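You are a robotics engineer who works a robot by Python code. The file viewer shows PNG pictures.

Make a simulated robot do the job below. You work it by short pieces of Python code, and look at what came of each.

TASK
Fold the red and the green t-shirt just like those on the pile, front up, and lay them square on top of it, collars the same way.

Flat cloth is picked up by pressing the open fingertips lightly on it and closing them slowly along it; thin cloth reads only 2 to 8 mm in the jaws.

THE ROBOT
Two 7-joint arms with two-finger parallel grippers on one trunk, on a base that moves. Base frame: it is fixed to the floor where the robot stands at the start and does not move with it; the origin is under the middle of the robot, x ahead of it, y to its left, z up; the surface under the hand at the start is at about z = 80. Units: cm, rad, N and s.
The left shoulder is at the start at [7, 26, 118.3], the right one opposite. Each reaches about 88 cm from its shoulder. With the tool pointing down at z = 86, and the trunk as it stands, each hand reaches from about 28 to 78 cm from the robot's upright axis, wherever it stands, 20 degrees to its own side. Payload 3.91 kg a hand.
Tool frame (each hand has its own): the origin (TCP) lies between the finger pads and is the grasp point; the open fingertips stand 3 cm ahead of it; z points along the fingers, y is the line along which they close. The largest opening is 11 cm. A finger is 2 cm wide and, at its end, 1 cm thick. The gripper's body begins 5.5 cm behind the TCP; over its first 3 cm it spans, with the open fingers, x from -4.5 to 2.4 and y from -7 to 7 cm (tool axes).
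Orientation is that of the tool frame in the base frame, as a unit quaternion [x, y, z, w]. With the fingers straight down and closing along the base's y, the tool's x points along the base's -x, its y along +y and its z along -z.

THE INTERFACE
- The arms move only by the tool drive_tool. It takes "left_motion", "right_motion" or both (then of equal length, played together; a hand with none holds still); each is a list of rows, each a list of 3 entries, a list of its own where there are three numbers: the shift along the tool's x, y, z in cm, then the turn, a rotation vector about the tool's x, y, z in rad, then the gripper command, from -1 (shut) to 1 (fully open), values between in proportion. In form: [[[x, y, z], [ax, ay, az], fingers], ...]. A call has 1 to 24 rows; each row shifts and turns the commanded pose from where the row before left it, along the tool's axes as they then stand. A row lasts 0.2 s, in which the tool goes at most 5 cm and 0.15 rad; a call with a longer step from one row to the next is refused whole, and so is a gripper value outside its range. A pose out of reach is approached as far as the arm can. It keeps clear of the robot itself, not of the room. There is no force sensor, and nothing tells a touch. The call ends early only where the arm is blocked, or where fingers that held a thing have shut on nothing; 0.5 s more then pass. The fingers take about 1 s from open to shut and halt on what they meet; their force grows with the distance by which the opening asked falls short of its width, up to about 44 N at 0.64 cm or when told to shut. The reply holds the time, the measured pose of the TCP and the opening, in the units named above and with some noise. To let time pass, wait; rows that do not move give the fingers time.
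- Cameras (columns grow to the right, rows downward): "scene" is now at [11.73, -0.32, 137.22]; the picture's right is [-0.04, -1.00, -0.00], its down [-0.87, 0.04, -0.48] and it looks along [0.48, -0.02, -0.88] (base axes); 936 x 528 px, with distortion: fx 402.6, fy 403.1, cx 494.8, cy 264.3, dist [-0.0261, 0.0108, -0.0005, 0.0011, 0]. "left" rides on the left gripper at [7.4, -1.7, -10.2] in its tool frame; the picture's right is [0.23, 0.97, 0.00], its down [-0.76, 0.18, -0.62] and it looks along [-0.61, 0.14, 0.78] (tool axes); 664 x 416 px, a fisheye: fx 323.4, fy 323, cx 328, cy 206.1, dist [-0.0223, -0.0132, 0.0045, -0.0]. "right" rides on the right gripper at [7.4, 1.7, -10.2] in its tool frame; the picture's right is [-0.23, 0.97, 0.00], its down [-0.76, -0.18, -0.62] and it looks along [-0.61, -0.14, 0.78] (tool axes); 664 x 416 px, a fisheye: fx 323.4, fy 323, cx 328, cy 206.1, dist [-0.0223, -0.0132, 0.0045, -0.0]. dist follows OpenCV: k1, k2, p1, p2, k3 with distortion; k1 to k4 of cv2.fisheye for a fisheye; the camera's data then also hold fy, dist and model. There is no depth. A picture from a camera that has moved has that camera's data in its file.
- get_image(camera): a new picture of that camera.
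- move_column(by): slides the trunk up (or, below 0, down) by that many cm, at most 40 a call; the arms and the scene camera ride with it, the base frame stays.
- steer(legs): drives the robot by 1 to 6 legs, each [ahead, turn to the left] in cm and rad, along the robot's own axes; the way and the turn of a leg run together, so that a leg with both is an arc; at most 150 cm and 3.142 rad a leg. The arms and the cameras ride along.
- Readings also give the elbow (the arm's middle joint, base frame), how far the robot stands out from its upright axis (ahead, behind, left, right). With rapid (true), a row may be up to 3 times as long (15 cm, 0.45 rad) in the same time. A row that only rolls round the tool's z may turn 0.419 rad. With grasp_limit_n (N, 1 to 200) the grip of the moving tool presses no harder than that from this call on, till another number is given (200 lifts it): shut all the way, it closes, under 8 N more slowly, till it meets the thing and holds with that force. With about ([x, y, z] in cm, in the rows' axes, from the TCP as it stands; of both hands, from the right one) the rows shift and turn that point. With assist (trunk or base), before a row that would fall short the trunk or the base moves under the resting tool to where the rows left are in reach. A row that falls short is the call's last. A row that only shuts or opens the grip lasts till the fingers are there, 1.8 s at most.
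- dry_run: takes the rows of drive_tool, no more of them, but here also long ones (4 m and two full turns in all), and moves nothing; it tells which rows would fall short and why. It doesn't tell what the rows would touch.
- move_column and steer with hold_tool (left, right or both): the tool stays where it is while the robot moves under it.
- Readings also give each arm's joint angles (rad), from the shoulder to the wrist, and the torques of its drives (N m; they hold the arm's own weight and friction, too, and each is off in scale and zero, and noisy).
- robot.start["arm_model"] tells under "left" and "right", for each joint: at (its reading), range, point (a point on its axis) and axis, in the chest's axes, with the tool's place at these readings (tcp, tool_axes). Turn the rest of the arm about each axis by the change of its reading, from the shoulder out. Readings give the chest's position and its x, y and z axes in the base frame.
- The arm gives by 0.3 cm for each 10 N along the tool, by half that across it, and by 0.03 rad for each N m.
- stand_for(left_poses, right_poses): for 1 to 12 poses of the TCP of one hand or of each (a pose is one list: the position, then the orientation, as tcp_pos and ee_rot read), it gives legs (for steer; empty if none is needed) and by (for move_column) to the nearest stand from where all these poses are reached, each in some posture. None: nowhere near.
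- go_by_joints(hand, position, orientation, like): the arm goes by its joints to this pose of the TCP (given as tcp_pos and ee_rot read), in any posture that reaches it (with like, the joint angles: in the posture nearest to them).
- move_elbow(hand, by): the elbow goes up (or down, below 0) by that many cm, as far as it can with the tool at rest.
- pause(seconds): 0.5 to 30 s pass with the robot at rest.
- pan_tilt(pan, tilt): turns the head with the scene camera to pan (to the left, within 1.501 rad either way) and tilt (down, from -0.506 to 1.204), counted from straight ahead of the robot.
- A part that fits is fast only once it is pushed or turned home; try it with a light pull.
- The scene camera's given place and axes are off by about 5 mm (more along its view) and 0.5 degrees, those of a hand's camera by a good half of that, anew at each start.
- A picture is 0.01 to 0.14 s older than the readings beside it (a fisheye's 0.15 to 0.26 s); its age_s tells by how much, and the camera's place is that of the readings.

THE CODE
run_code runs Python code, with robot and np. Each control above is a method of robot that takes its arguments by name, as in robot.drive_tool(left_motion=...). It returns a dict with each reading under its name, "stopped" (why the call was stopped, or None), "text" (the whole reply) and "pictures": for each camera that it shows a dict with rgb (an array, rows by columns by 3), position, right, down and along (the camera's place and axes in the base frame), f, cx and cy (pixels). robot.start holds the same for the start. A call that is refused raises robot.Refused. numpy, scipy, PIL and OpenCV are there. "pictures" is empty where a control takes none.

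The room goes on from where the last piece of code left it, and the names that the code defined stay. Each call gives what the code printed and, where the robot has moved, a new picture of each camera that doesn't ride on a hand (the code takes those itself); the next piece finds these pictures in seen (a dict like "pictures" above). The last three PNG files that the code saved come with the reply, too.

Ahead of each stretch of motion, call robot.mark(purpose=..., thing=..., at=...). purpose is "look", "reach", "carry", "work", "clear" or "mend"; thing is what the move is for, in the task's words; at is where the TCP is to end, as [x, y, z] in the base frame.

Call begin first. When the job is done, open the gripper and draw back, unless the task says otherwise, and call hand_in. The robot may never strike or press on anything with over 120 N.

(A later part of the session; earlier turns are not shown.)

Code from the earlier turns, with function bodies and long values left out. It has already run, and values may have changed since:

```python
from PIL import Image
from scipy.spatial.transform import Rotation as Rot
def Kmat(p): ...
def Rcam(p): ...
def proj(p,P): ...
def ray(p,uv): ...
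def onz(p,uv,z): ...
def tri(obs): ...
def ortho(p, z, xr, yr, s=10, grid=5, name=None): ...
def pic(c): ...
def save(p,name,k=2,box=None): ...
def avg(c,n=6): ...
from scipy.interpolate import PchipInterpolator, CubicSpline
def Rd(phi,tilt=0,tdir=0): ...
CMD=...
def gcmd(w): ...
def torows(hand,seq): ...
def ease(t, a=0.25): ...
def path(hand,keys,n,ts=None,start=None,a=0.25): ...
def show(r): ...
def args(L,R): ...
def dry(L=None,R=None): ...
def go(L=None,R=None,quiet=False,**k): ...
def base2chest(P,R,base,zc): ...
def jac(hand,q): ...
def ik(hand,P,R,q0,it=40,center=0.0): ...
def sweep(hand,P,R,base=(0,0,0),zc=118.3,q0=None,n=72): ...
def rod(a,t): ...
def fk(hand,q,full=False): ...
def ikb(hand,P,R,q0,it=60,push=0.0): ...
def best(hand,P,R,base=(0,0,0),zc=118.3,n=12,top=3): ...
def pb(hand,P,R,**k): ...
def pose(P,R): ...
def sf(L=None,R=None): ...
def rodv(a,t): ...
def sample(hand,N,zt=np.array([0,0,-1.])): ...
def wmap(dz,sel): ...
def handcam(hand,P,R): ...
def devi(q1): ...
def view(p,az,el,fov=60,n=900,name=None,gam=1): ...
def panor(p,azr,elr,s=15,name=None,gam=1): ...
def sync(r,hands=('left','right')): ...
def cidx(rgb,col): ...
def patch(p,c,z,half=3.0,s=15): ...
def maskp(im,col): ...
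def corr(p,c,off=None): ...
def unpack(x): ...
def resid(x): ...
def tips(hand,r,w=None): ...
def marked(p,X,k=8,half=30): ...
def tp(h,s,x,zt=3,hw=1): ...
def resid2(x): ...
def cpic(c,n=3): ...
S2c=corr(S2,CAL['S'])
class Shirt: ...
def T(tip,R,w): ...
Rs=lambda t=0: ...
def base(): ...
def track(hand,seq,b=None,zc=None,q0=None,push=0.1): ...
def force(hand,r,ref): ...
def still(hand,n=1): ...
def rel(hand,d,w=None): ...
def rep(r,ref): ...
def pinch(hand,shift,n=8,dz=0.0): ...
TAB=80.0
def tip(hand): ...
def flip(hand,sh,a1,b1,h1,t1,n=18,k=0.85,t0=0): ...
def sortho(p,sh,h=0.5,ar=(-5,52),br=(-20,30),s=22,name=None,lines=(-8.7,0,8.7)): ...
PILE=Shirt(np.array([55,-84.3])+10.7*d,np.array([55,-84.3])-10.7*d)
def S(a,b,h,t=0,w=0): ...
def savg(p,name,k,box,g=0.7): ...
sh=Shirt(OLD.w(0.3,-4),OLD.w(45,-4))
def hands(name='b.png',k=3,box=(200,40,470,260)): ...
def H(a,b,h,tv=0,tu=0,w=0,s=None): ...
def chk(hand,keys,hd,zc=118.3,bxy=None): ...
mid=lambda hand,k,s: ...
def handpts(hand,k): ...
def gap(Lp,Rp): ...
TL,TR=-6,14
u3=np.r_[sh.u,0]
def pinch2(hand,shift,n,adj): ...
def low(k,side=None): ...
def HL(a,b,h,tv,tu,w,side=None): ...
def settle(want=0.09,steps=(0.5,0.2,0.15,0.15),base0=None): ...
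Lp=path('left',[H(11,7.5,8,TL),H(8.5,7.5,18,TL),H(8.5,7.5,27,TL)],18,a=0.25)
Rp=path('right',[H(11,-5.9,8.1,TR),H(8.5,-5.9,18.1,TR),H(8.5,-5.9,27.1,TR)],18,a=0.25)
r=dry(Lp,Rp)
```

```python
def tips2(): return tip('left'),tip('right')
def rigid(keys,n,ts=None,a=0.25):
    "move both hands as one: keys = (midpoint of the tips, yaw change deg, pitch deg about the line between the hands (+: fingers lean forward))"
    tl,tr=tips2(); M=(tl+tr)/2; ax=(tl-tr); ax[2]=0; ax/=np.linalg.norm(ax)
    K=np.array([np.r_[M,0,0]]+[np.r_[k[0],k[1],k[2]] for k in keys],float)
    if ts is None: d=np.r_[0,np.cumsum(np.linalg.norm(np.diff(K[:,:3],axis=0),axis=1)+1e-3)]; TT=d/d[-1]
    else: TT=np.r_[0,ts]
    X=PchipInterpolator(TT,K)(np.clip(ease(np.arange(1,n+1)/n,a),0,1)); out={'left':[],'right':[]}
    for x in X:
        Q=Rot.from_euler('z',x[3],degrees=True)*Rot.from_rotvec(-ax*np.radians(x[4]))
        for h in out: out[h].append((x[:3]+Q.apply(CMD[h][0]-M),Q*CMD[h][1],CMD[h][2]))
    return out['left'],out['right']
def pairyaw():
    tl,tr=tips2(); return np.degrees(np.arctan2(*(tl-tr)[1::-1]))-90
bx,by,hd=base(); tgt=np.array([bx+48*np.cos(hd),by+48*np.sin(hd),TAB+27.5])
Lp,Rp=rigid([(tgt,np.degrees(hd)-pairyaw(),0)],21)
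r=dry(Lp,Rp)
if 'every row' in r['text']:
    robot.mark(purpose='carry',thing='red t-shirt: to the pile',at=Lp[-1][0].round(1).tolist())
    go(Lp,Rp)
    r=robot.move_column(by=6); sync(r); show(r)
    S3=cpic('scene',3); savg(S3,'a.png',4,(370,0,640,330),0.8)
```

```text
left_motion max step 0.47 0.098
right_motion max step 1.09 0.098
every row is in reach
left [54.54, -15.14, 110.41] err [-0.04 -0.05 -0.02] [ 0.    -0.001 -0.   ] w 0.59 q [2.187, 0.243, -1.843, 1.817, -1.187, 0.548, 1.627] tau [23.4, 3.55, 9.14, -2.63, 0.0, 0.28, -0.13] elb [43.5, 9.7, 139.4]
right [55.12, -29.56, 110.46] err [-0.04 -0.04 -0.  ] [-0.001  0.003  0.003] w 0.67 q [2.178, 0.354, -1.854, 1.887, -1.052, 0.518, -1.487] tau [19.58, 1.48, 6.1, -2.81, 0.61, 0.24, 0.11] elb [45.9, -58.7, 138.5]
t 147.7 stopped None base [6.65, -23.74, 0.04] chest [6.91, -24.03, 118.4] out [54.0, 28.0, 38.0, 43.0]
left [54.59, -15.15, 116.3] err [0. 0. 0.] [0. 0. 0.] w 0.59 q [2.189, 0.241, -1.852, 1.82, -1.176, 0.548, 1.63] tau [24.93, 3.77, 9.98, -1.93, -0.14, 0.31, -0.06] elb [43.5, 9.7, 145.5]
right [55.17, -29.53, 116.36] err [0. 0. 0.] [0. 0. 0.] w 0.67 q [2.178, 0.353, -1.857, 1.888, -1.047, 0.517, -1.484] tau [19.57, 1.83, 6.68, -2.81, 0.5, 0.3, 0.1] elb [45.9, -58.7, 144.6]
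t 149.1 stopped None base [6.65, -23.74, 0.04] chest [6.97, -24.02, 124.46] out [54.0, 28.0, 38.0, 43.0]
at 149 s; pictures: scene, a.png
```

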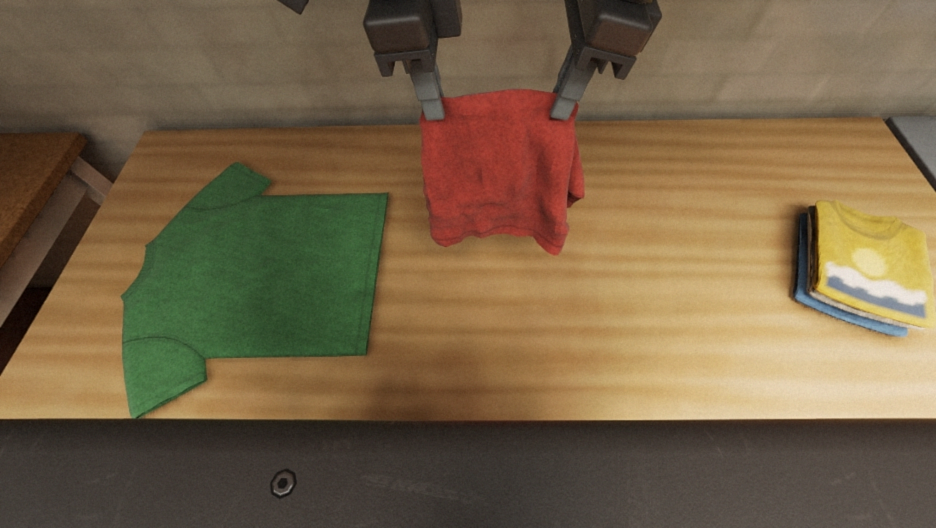

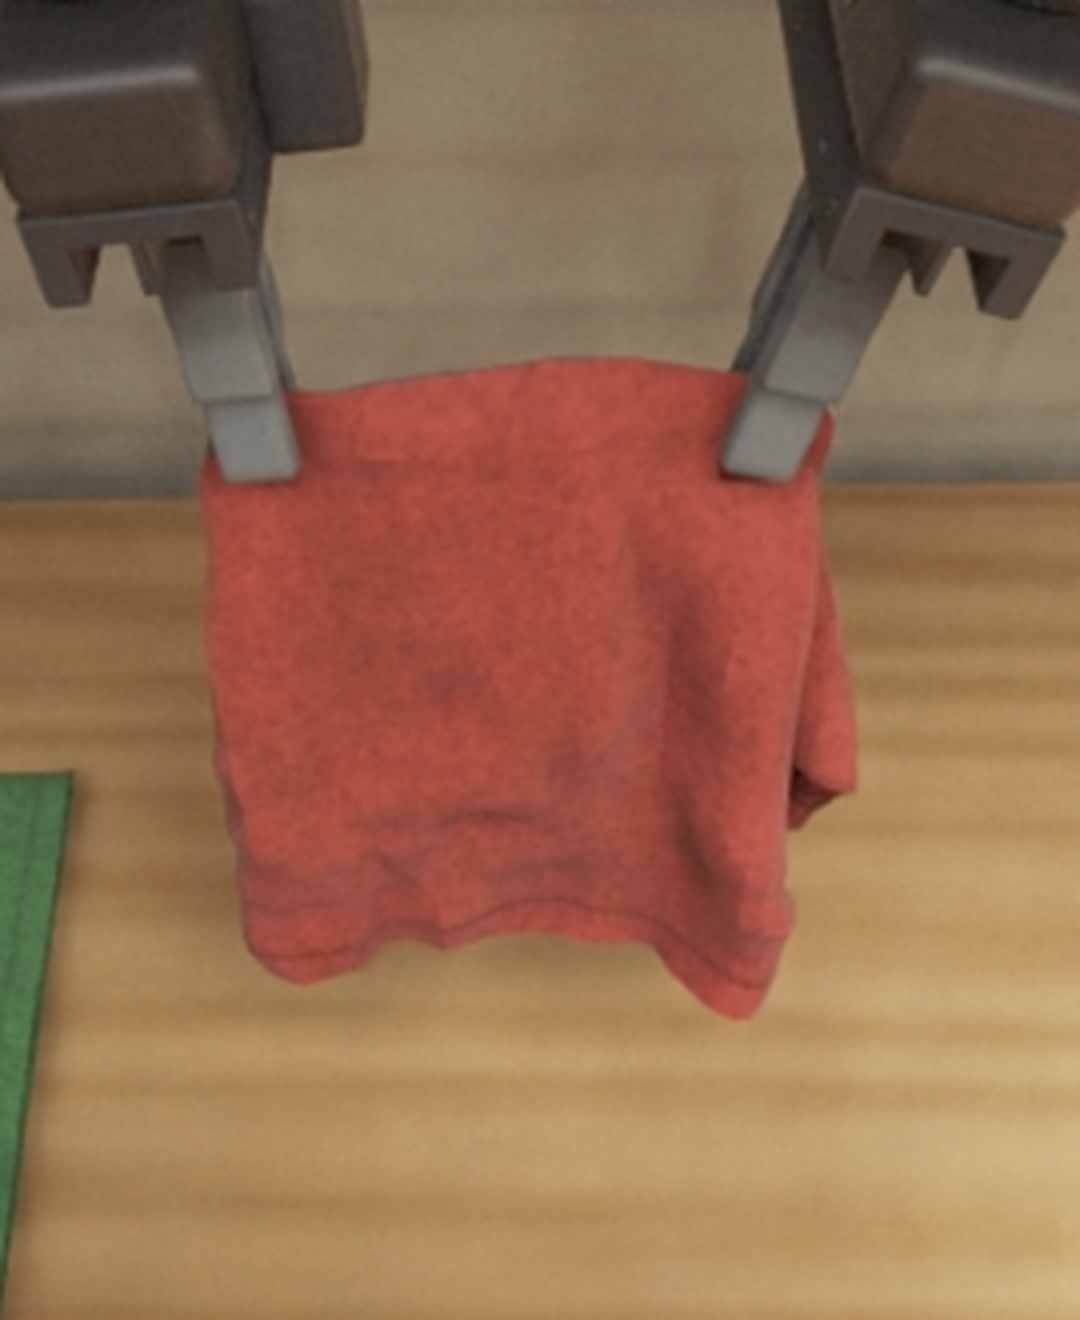

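```python
print('leg foot',onz(S2c,[722,385],0).round(0))
def legs_to(x,y,hd):
    bx,by,h0=base(); a=np.arctan2(y-by,x-bx); return [[0,float(a-h0)],[float(np.hypot(x-bx,y-by)),0],[0,float(hd-a)]]
lg=legs_to(8.8,-67.9,np.radians(-19.5)+0.015); print(lg)
robot.mark(purpose='carry',thing='red t-shirt: to the pile',at=[56,-77,116])
r=robot.steer(legs=lg); sync(r); show(r)
S3=cpic('scene',3);L3=cpic('left',2);R3=cpic('right',2); hands(k=1.3,box=(0,0,664,416)); savg(S3,'a.png',4,(370,0,640,330),0.8)
```

```text
leg foot [[  31. -108.    0.]]
[[0, -1.5691158312073932], [43.91814317568539, 0], [0, 1.2037766270684989]]
left [54.89, -78.92, 116.46] err [0. 0. 0.] [0. 0. 0.] w 0.55 q [2.19, 0.241, -1.848, 1.819, -1.182, 0.55, 1.632] tau [24.8, 1.66, 9.39, -2.82, -0.16, 0.32, -0.03] elb [54.3, -51.7, 145.5]
right [49.85, -92.47, 116.44] err [0. 0. 0.] [0. 0. 0.] w 0.63 q [2.178, 0.354, -1.855, 1.888, -1.049, 0.515, -1.487] tau [18.73, 1.64, 6.51, -2.63, 0.55, 0.18, 0.12] elb [30.1, -115.8, 144.6]
t 159.3 stopped None base [7.5, -68.51, -0.354] chest [7.53, -68.73, 124.46] out [54.0, 28.0, 38.0, 43.0]
at 160 s; pictures: scene, b.png, a.png
```

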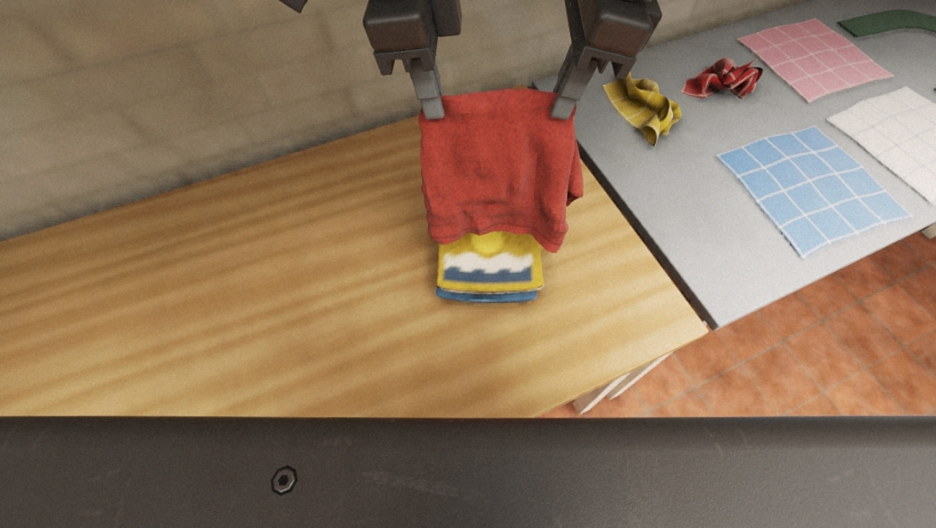

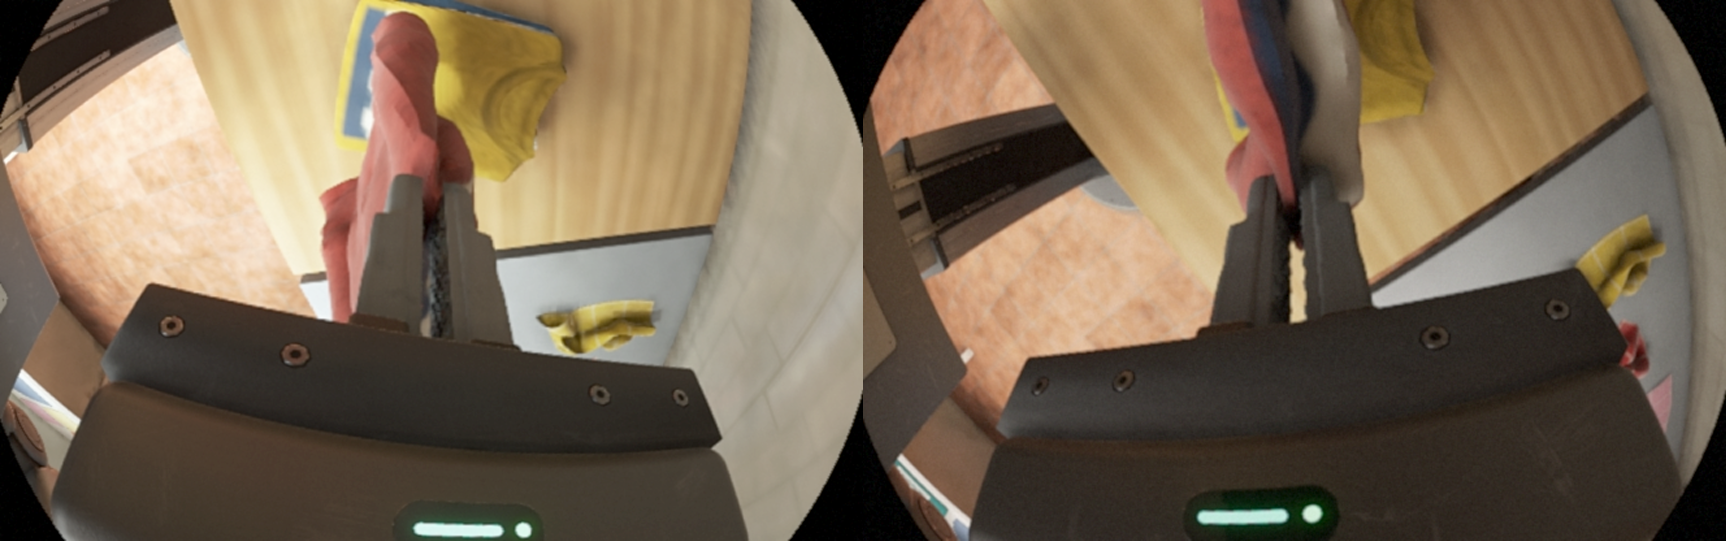

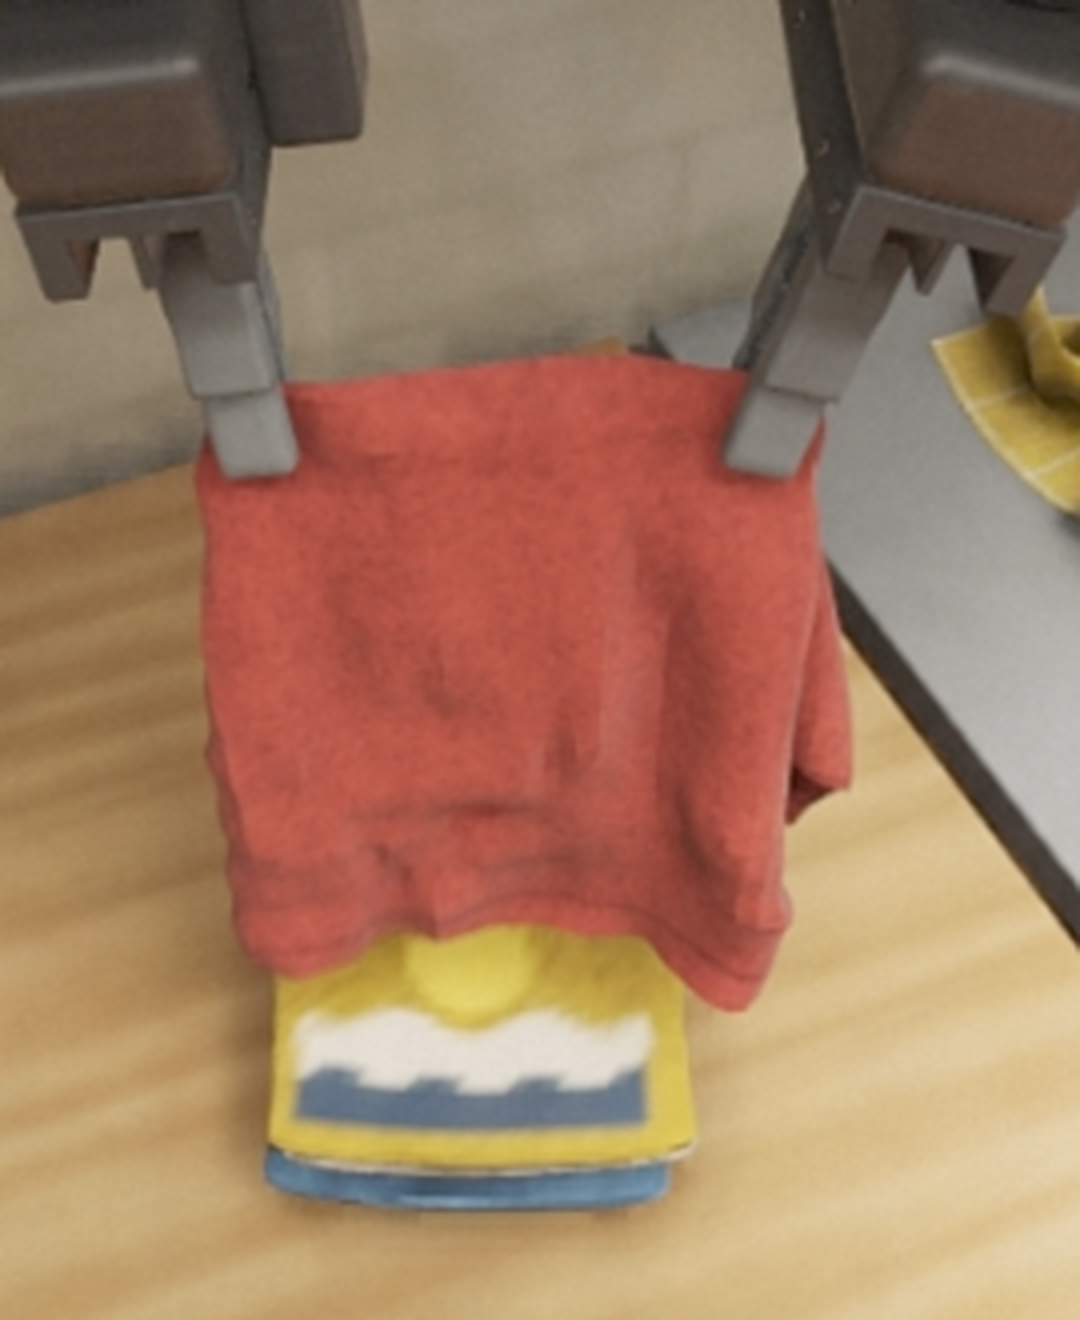

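```python
ims=[sortho(p,PILE,h=6.2,ar=(-4,26),br=(-13,13),s=20,lines=(0.3,)) for p in (S3,L3,R3)]; Image.fromarray(np.hstack(ims)).save('a.png')
tl,tr=tips2(); print('tips',PILE.ab(tl).round(1),PILE.ab(tr).round(1),tl[2]-TAB,tr[2]-TAB)
def onplane_a(p,uv,s,a):
    d=ray(p,uv)[0]; a0=s.ab(p['position'])[0]; t=(a-a0)/(d[:2]@s.u); X=p['position']+t*d; return np.r_[s.ab(X),X[2]-TAB].round(1)
am=PILE.ab(tl)[0]
for nm,uv in {'stick':(582,198),'hemL':(445,244),'hemM':(500,231),'hemR':(556,252),'topL':(419,118),'topR':(576,108),'top':(520,88)}.items():
    print(nm,[onplane_a(S3,uv,PILE,am+d).tolist() for d in (2,0,-2)])
savg(L3,'b.png',4,(220,0,460,260),0.8)
```

```text
tips [12.6 -4.7] [12.8  8.7] 33.47563148499107 33.530576924807136
stick [[14.6, 13.3, 20.9], [12.6, 14.0, 18.4], [10.6, 14.7, 15.9]]
hemL [[14.6, -6.3, 9.8], [12.6, -6.8, 6.6], [10.6, -7.2, 3.5]]
hemM [[14.6, 2.4, 13.3], [12.6, 2.4, 10.3], [10.6, 2.5, 7.4]]
hemR [[14.6, 11.6, 6.9], [12.6, 12.3, 3.6], [10.6, 12.9, 0.3]]
topL [[14.6, -6.3, 34.6], [12.6, -6.8, 32.9], [10.6, -7.2, 31.2]]
topR [[14.6, 10.0, 35.6], [12.6, 10.5, 34.0], [10.6, 11.0, 32.3]]
top [[14.6, 4.1, 38.1], [12.6, 4.3, 36.6], [10.6, 4.4, 35.0]]
at 160 s; pictures: a.png, b.png
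```

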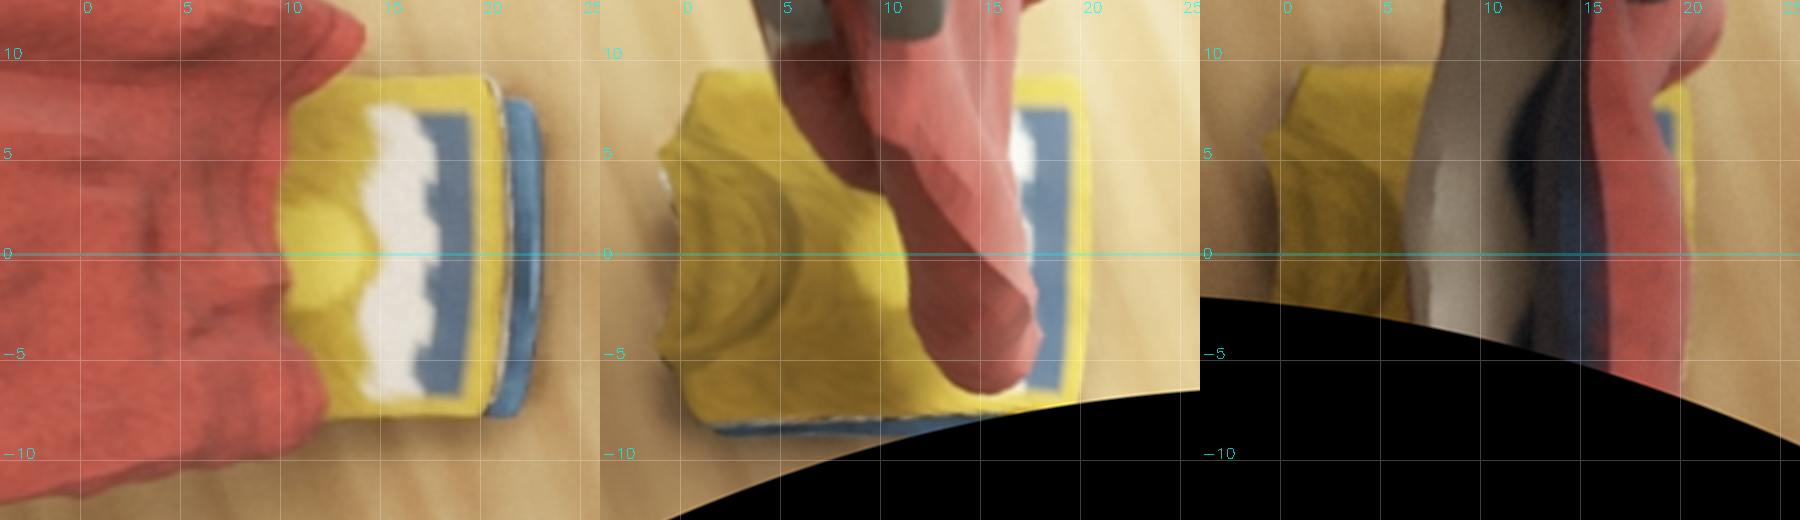

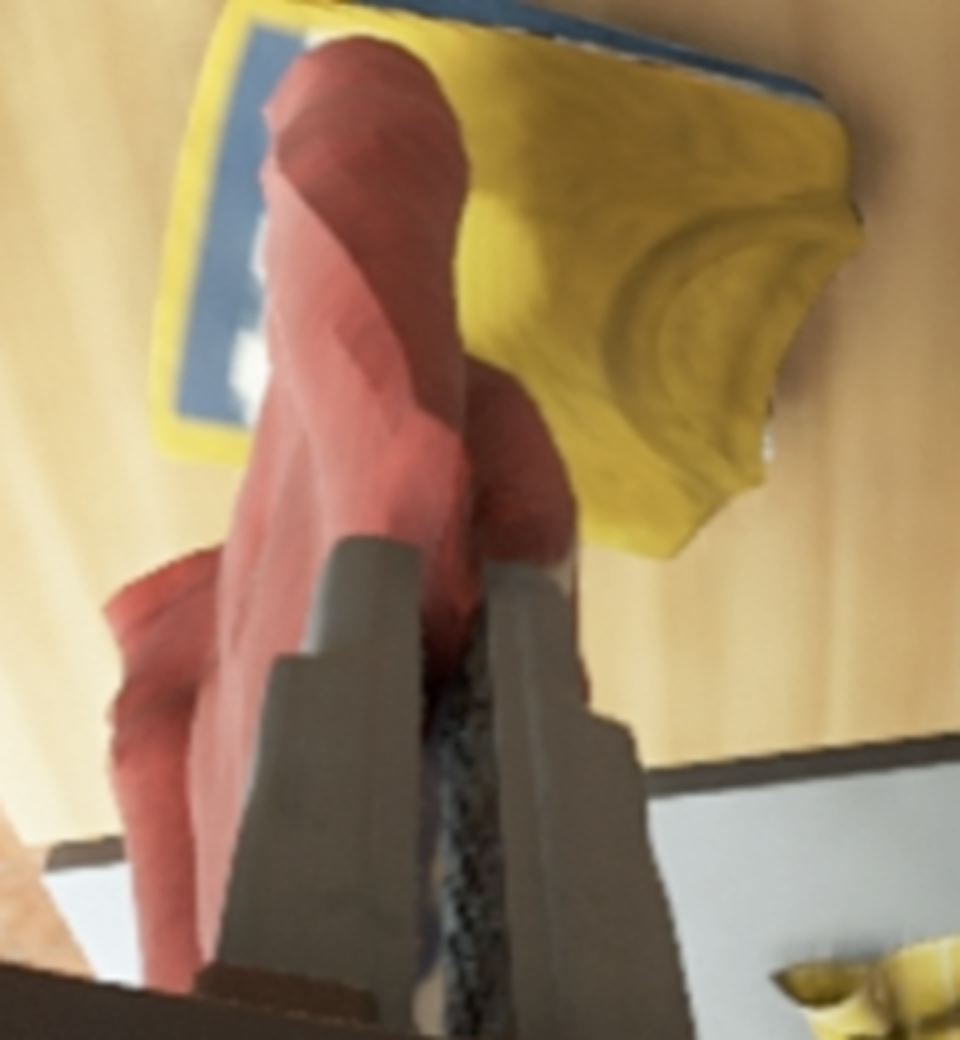

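```python
def P_(a,b,h): return PILE.w(a,b,h)
dy=-19.5-pairyaw(); print(dy)
L1,R1_=rigid([(P_(2,0.9,31.5),dy,3),(P_(-3.5,0.9,28),dy,6)],12,a=0.3)
save_cmd={h:list(CMD[h]) for h in CMD}
CMD['left']=list(L1[-1]);CMD['right']=list(R1_[-1])
L2_,R2_=rigid([(P_(2.5,0.9,23.8),0,8),(P_(10.5,0.9,16.8),0,18),(P_(19.5,0.9,8.6),0,30)],20,a=0.2)
CMD.update(save_cmd)
idx=[5,11,16,21,26,31]
r=dry([(L1+L2_)[i] for i in idx],[(R1_+R2_)[i] for i in idx])
for h,k in (('left',L1+L2_),('right',R1_+R2_)): print(h,' '.join(f'{e:.1f}/{m:.2f}j{j}' for e,m,j,q in track(h,[k[i] for i in idx])))
```

```text
0.901005388408592
left_motion max step 9.87 0.158
right_motion max step 9.87 0.158
every row is in reach
left 0.0/0.45j3 0.0/0.41j3 0.0/0.47j5 0.0/0.46j5 0.0/0.21j4 0.0/0.03j2
right 0.0/0.52j5 0.0/0.49j3 0.0/0.54j5 0.0/0.47j4 0.0/0.21j4 0.0/0.13j4
at 160 s; pictures: scene
```

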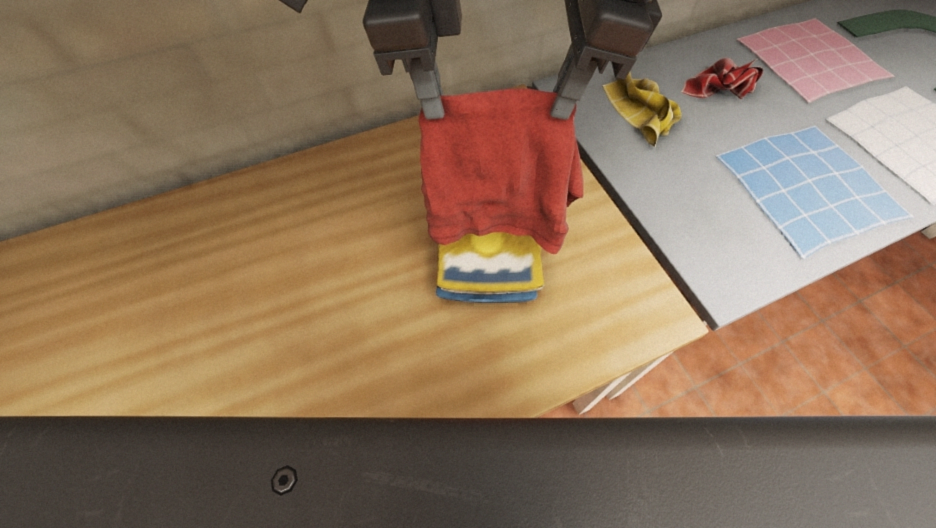

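```python
robot.mark(purpose='carry',thing='red t-shirt: lay it on the pile',at=L2_[-1][0].round(1).tolist())
Sh=S3
go(L1,R1_); S3=cpic('scene',4);L3=cpic('left',2);R3=cpic('right',2); hands(k=1.3,box=(0,0,664,416)); savg(S3,'a.png',5,(380,50,620,310),0.8)
```

```text
left [70.11, -83.12, 110.98] err [-0.03  0.05  0.04] [-0.004  0.003  0.   ] w 0.55 q [2.039, 0.08, -2.11, 1.227, -1.096, 0.55, 1.213] tau [29.51, 3.45, 8.3, -3.12, 0.01, 0.16, -0.12] elb [55.7, -58.4, 140.1]
right [65.34, -96.78, 110.87] err [ 0.03  0.02 -0.05] [-0.002 -0.001 -0.005] w 0.63 q [2.016, 0.127, -2.077, 1.253, -0.974, 0.557, -1.913] tau [23.51, 1.73, 5.45, -2.86, 0.6, 0.19, 0.16] elb [37.0, -109.6, 139.4]
t 163.7 stopped None base [7.5, -68.51, -0.356] chest [7.58, -68.67, 124.42] out [69.0, 28.0, 34.0, 36.0]
at 164 s; pictures: scene, b.png, a.png
```

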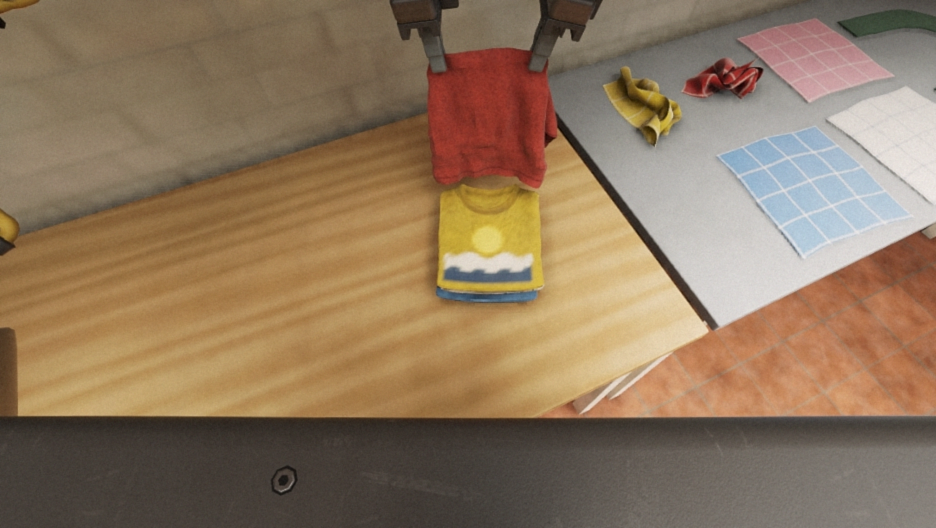

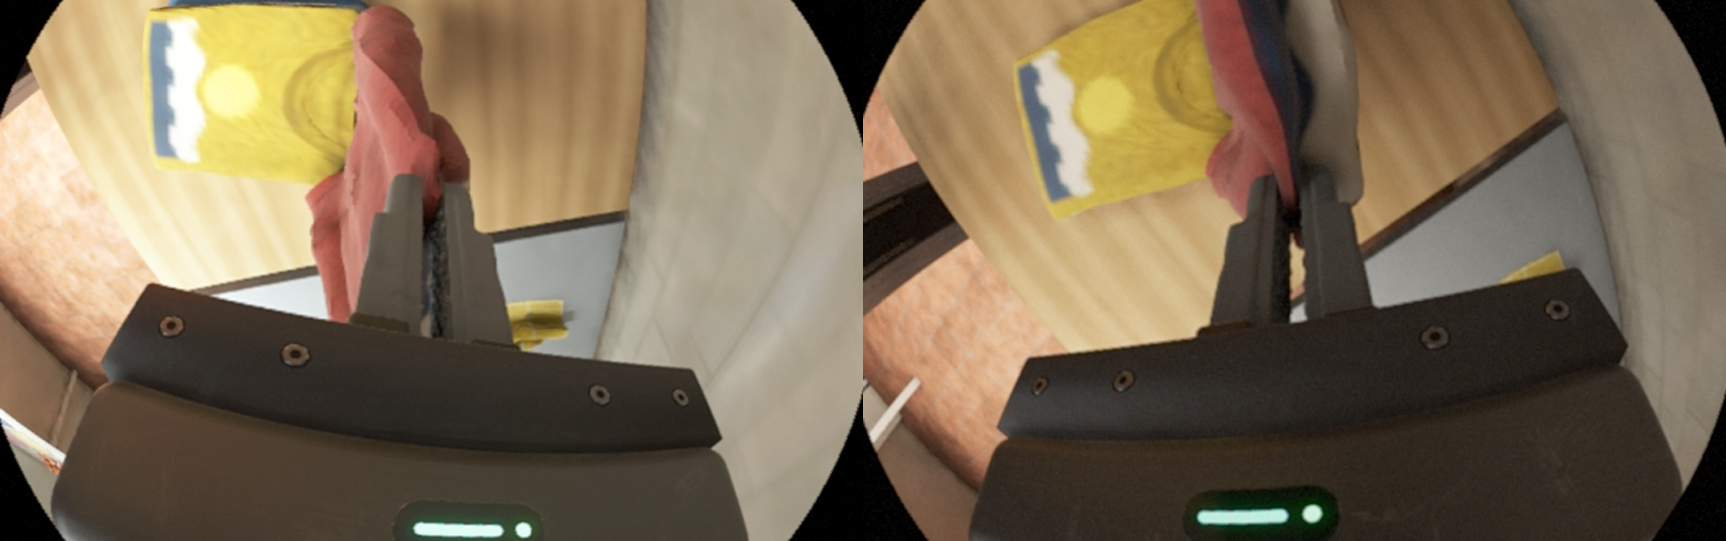

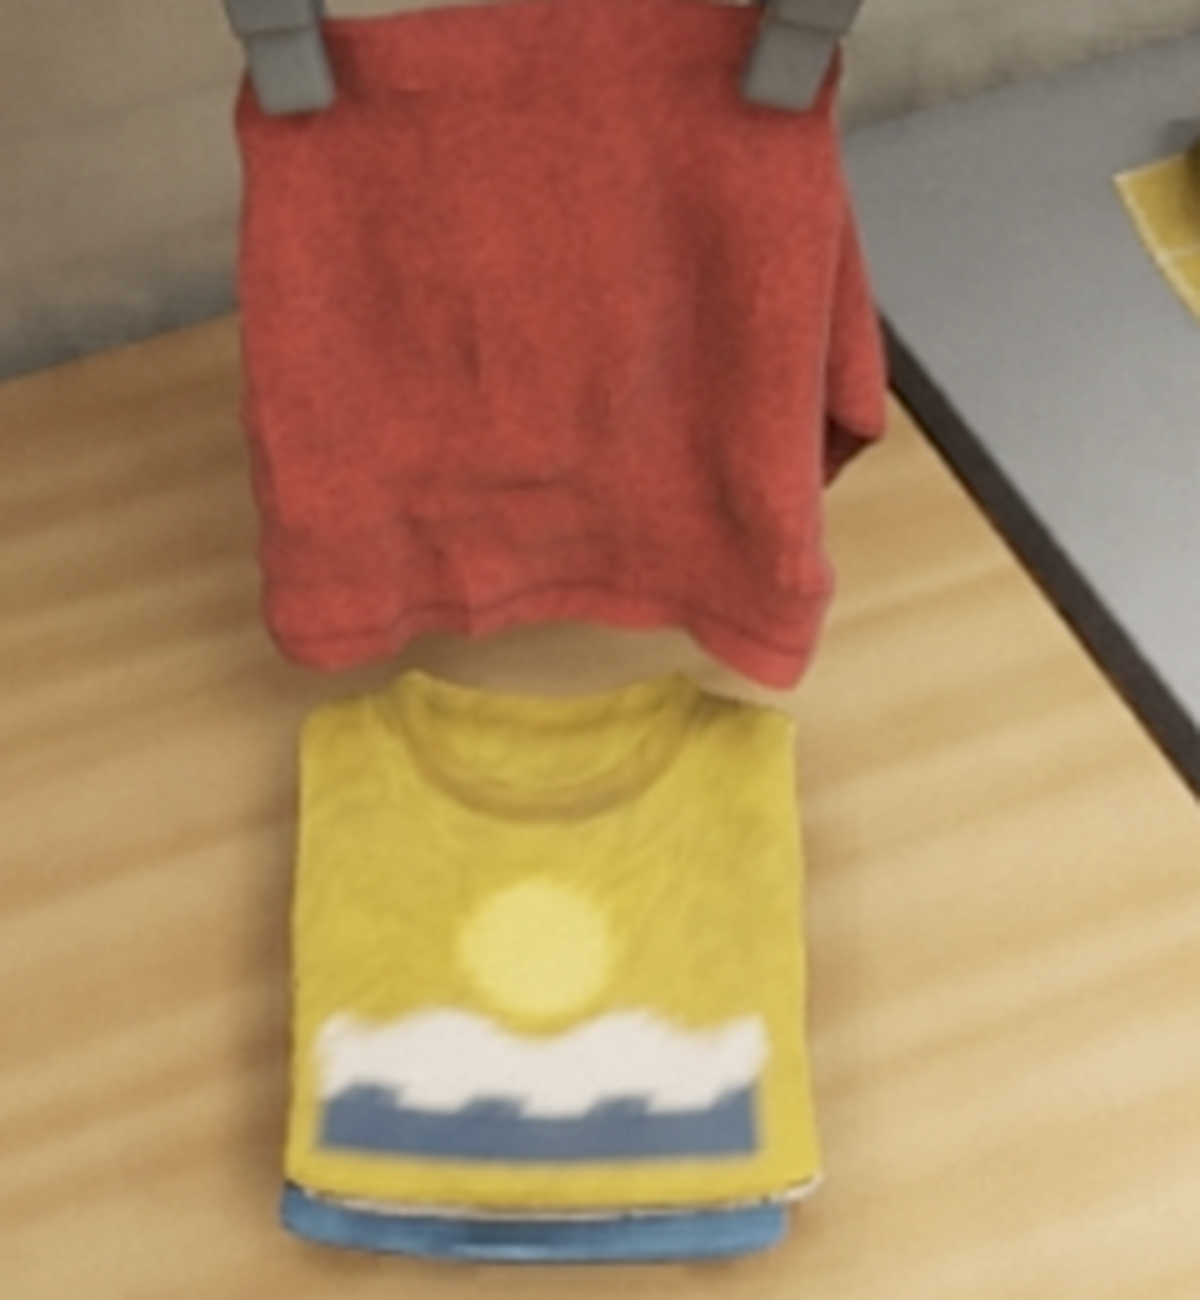

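```python
Mnow=sum(tips2())/2; Mold=(tl+tr)/2
Sh2=dict(Sh); Sh2['position']=Sh['position']+(Mnow-Mold)
z4=lambda u,v:(370+(u+.5)/4-.5,(v+.5)/4-.5); z5=lambda u,v:(380+(u+.5)/5-.5,50+(v+.5)/5-.5)
for nm,(p1,p2) in {'stick':((852,787),(886,435)),'stick low':((792,823),(830,483)),'hemR':((740,1010),(785,688)),'hemL':((295,978),(325,670)),'hemM':((440,938),(473,636))}.items():
    X,e=tri([(Sh2,z4(*p1)),(S3,z5(*p2))]); print(nm,PILE.ab(X).round(1),round(X[2]-TAB,1),e)
print(PILE.ab(Mnow),Mnow[2]-TAB)
```

```text
stick [ 0.8 11.4] 18.8 [array([ 0.2, -0.1]), array([-0.2,  0.1])]
stick low [ 0.2 10. ] 16.2 [array([ 0.2, -0.1]), array([-0.1,  0.1])]
hemR [3.6 8.8] 10.2 [array([ 0.4, -0.1]), array([-0.3,  0.1])]
hemL [ 0.9 -7.1] 8.2 [array([-0.4, -0. ]), array([0.3, 0. ])]
hemM [-1.3 -1.9] 7.5 [array([-0.6,  0.1]), array([ 0.5, -0. ])]
[-3.5  0.9] 28.0
at 164 s; pictures: none, as the robot has not moved
```

```python
L2_,R2_=rigid([(P_(2.5,0.9,23.6),0,3),(P_(10.5,0.9,16.8),0,11),(P_(19.3,0.9,8.9),0,22)],22,a=0.2)
r=dry(L2_,R2_)
if 'every row' in r['text']:
    go(L2_,R2_); S3=cpic('scene',4);L3=cpic('left',2);R3=cpic('right',2); hands(k=1.3,box=(0,0,664,416)); savg(S3,'a.png',5,(380,110,620,350),0.8)
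```

```text
left_motion max step 1.77 0.028
right_motion max step 1.77 0.028
every row is in reach
left [47.59, -75.17, 91.59] err [-0.04  0.03  0.08] [0.004 0.    0.003] w 0.55 q [1.759, -0.11, -2.238, 2.344, -1.241, -0.719, 2.438] tau [22.08, 1.87, 6.45, 2.08, -0.75, 0.06, -0.08] elb [55.6, -65.8, 129.6]
right [42.83, -88.81, 91.55] err [0.02 0.02 0.06] [ 0.     0.003 -0.003] w 0.63 q [1.731, 0.037, -2.227, 2.347, -1.035, -0.846, -1.023] tau [17.45, 0.99, 3.88, 2.55, -0.19, -0.27, 0.24] elb [40.8, -107.6, 128.7]
t 168.6 stopped None base [7.5, -68.51, -0.356] chest [7.56, -68.68, 124.49] out [52.0, 28.0, 32.0, 33.0]
at 169 s; pictures: scene, b.png, a.png
```

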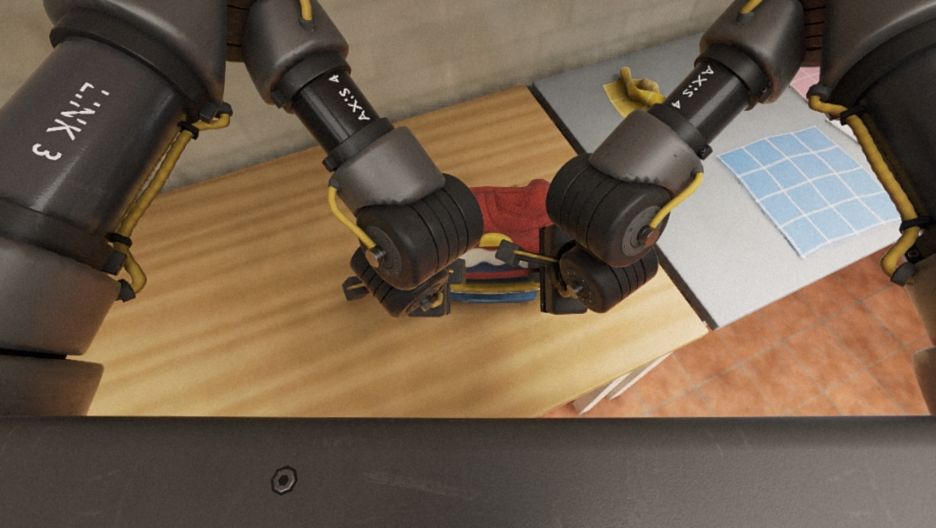

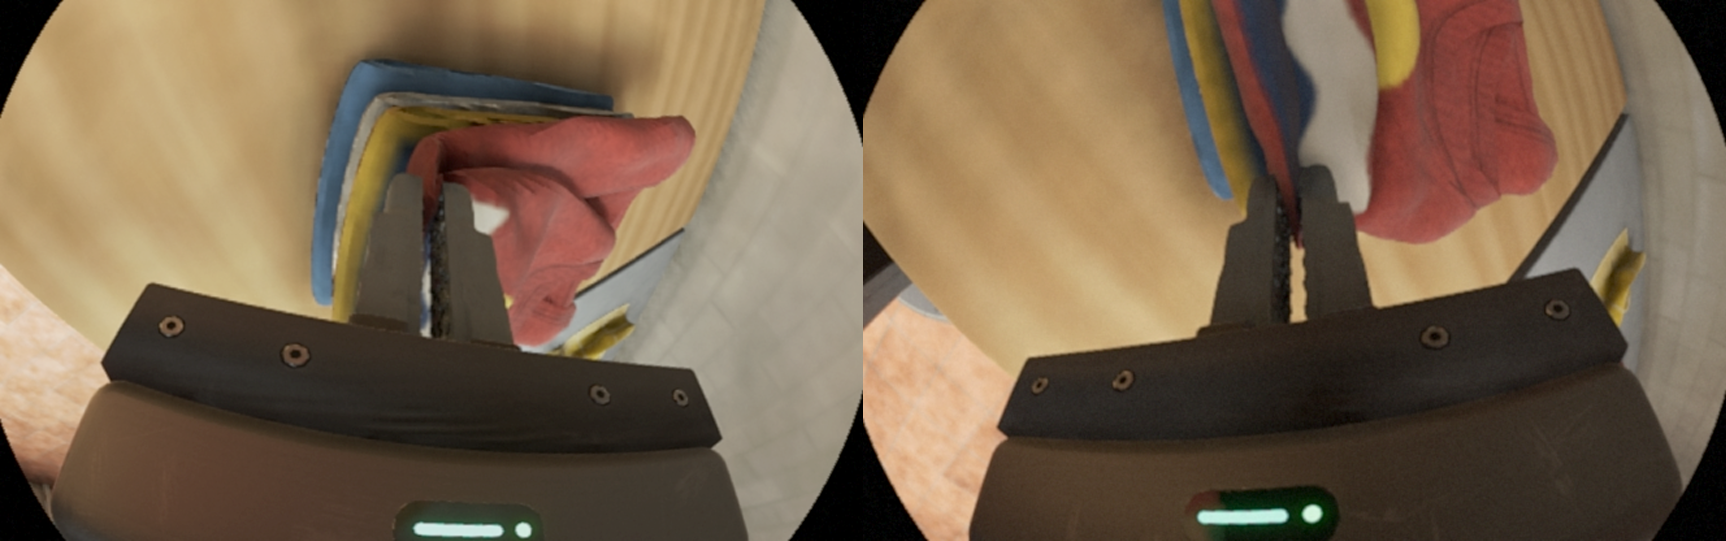

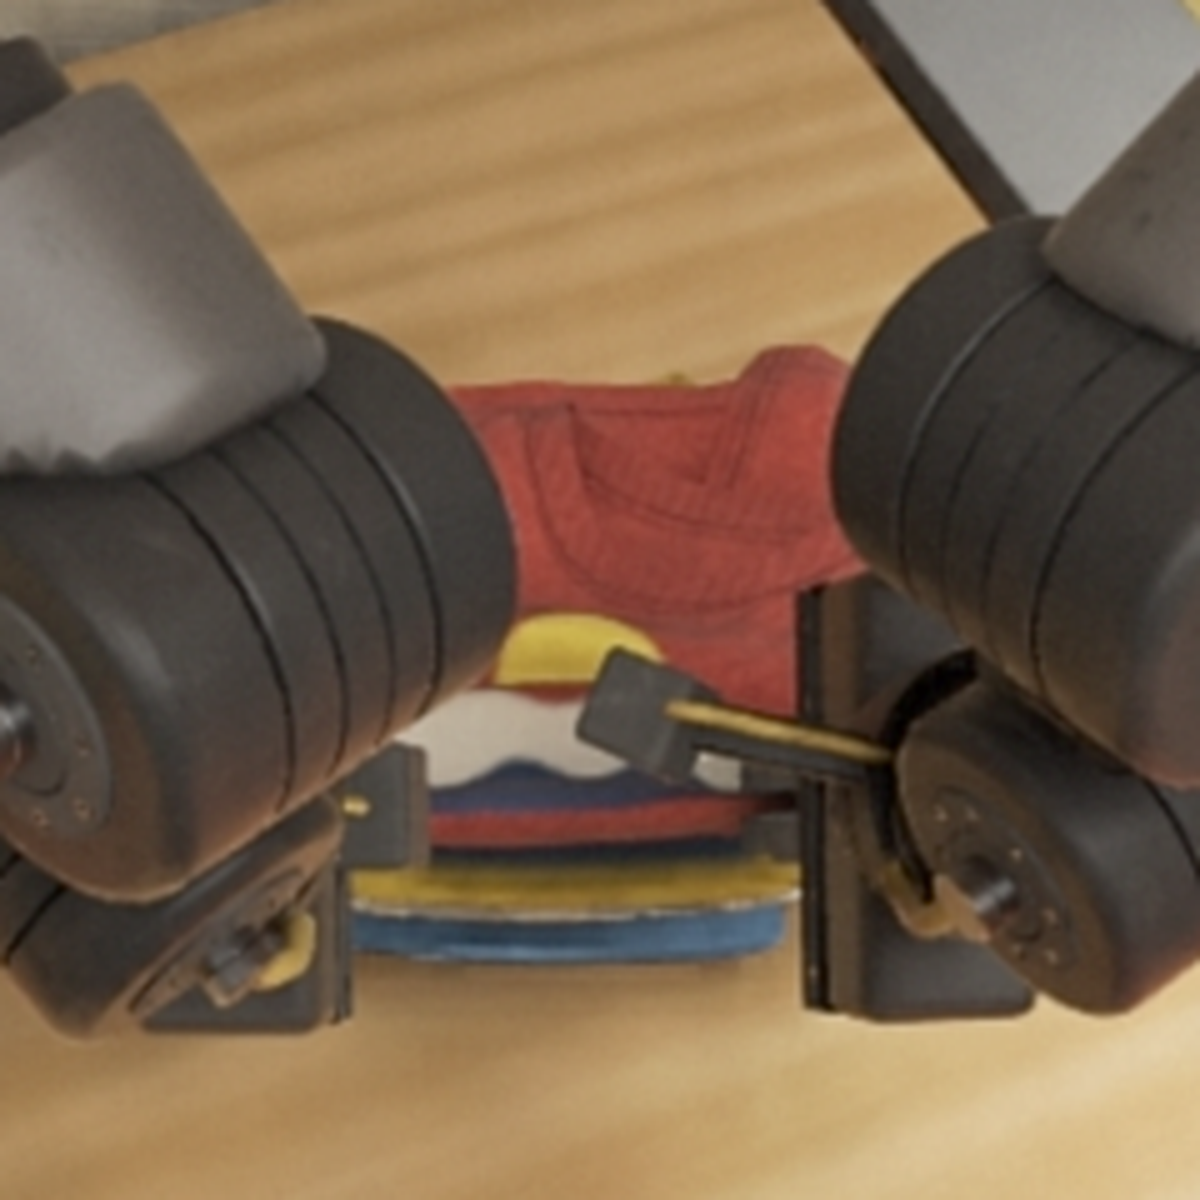

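```python
L3=cpic('left',5);R3=cpic('right',5)
savg(L3,'a.png',5,(270,60,550,290),0.75); savg(R3,'b.png',5,(270,0,550,220),0.75)
ims=[sortho(p,PILE,h=9,ar=(-5,25),br=(-12,15),s=19,lines=(-7.8,0.8,9.4)) for p in (S3,L3,R3)]; Image.fromarray(np.hstack(ims)).save('c.png')
```

```text
at 169 s; pictures: a.png, b.png, c.png
```

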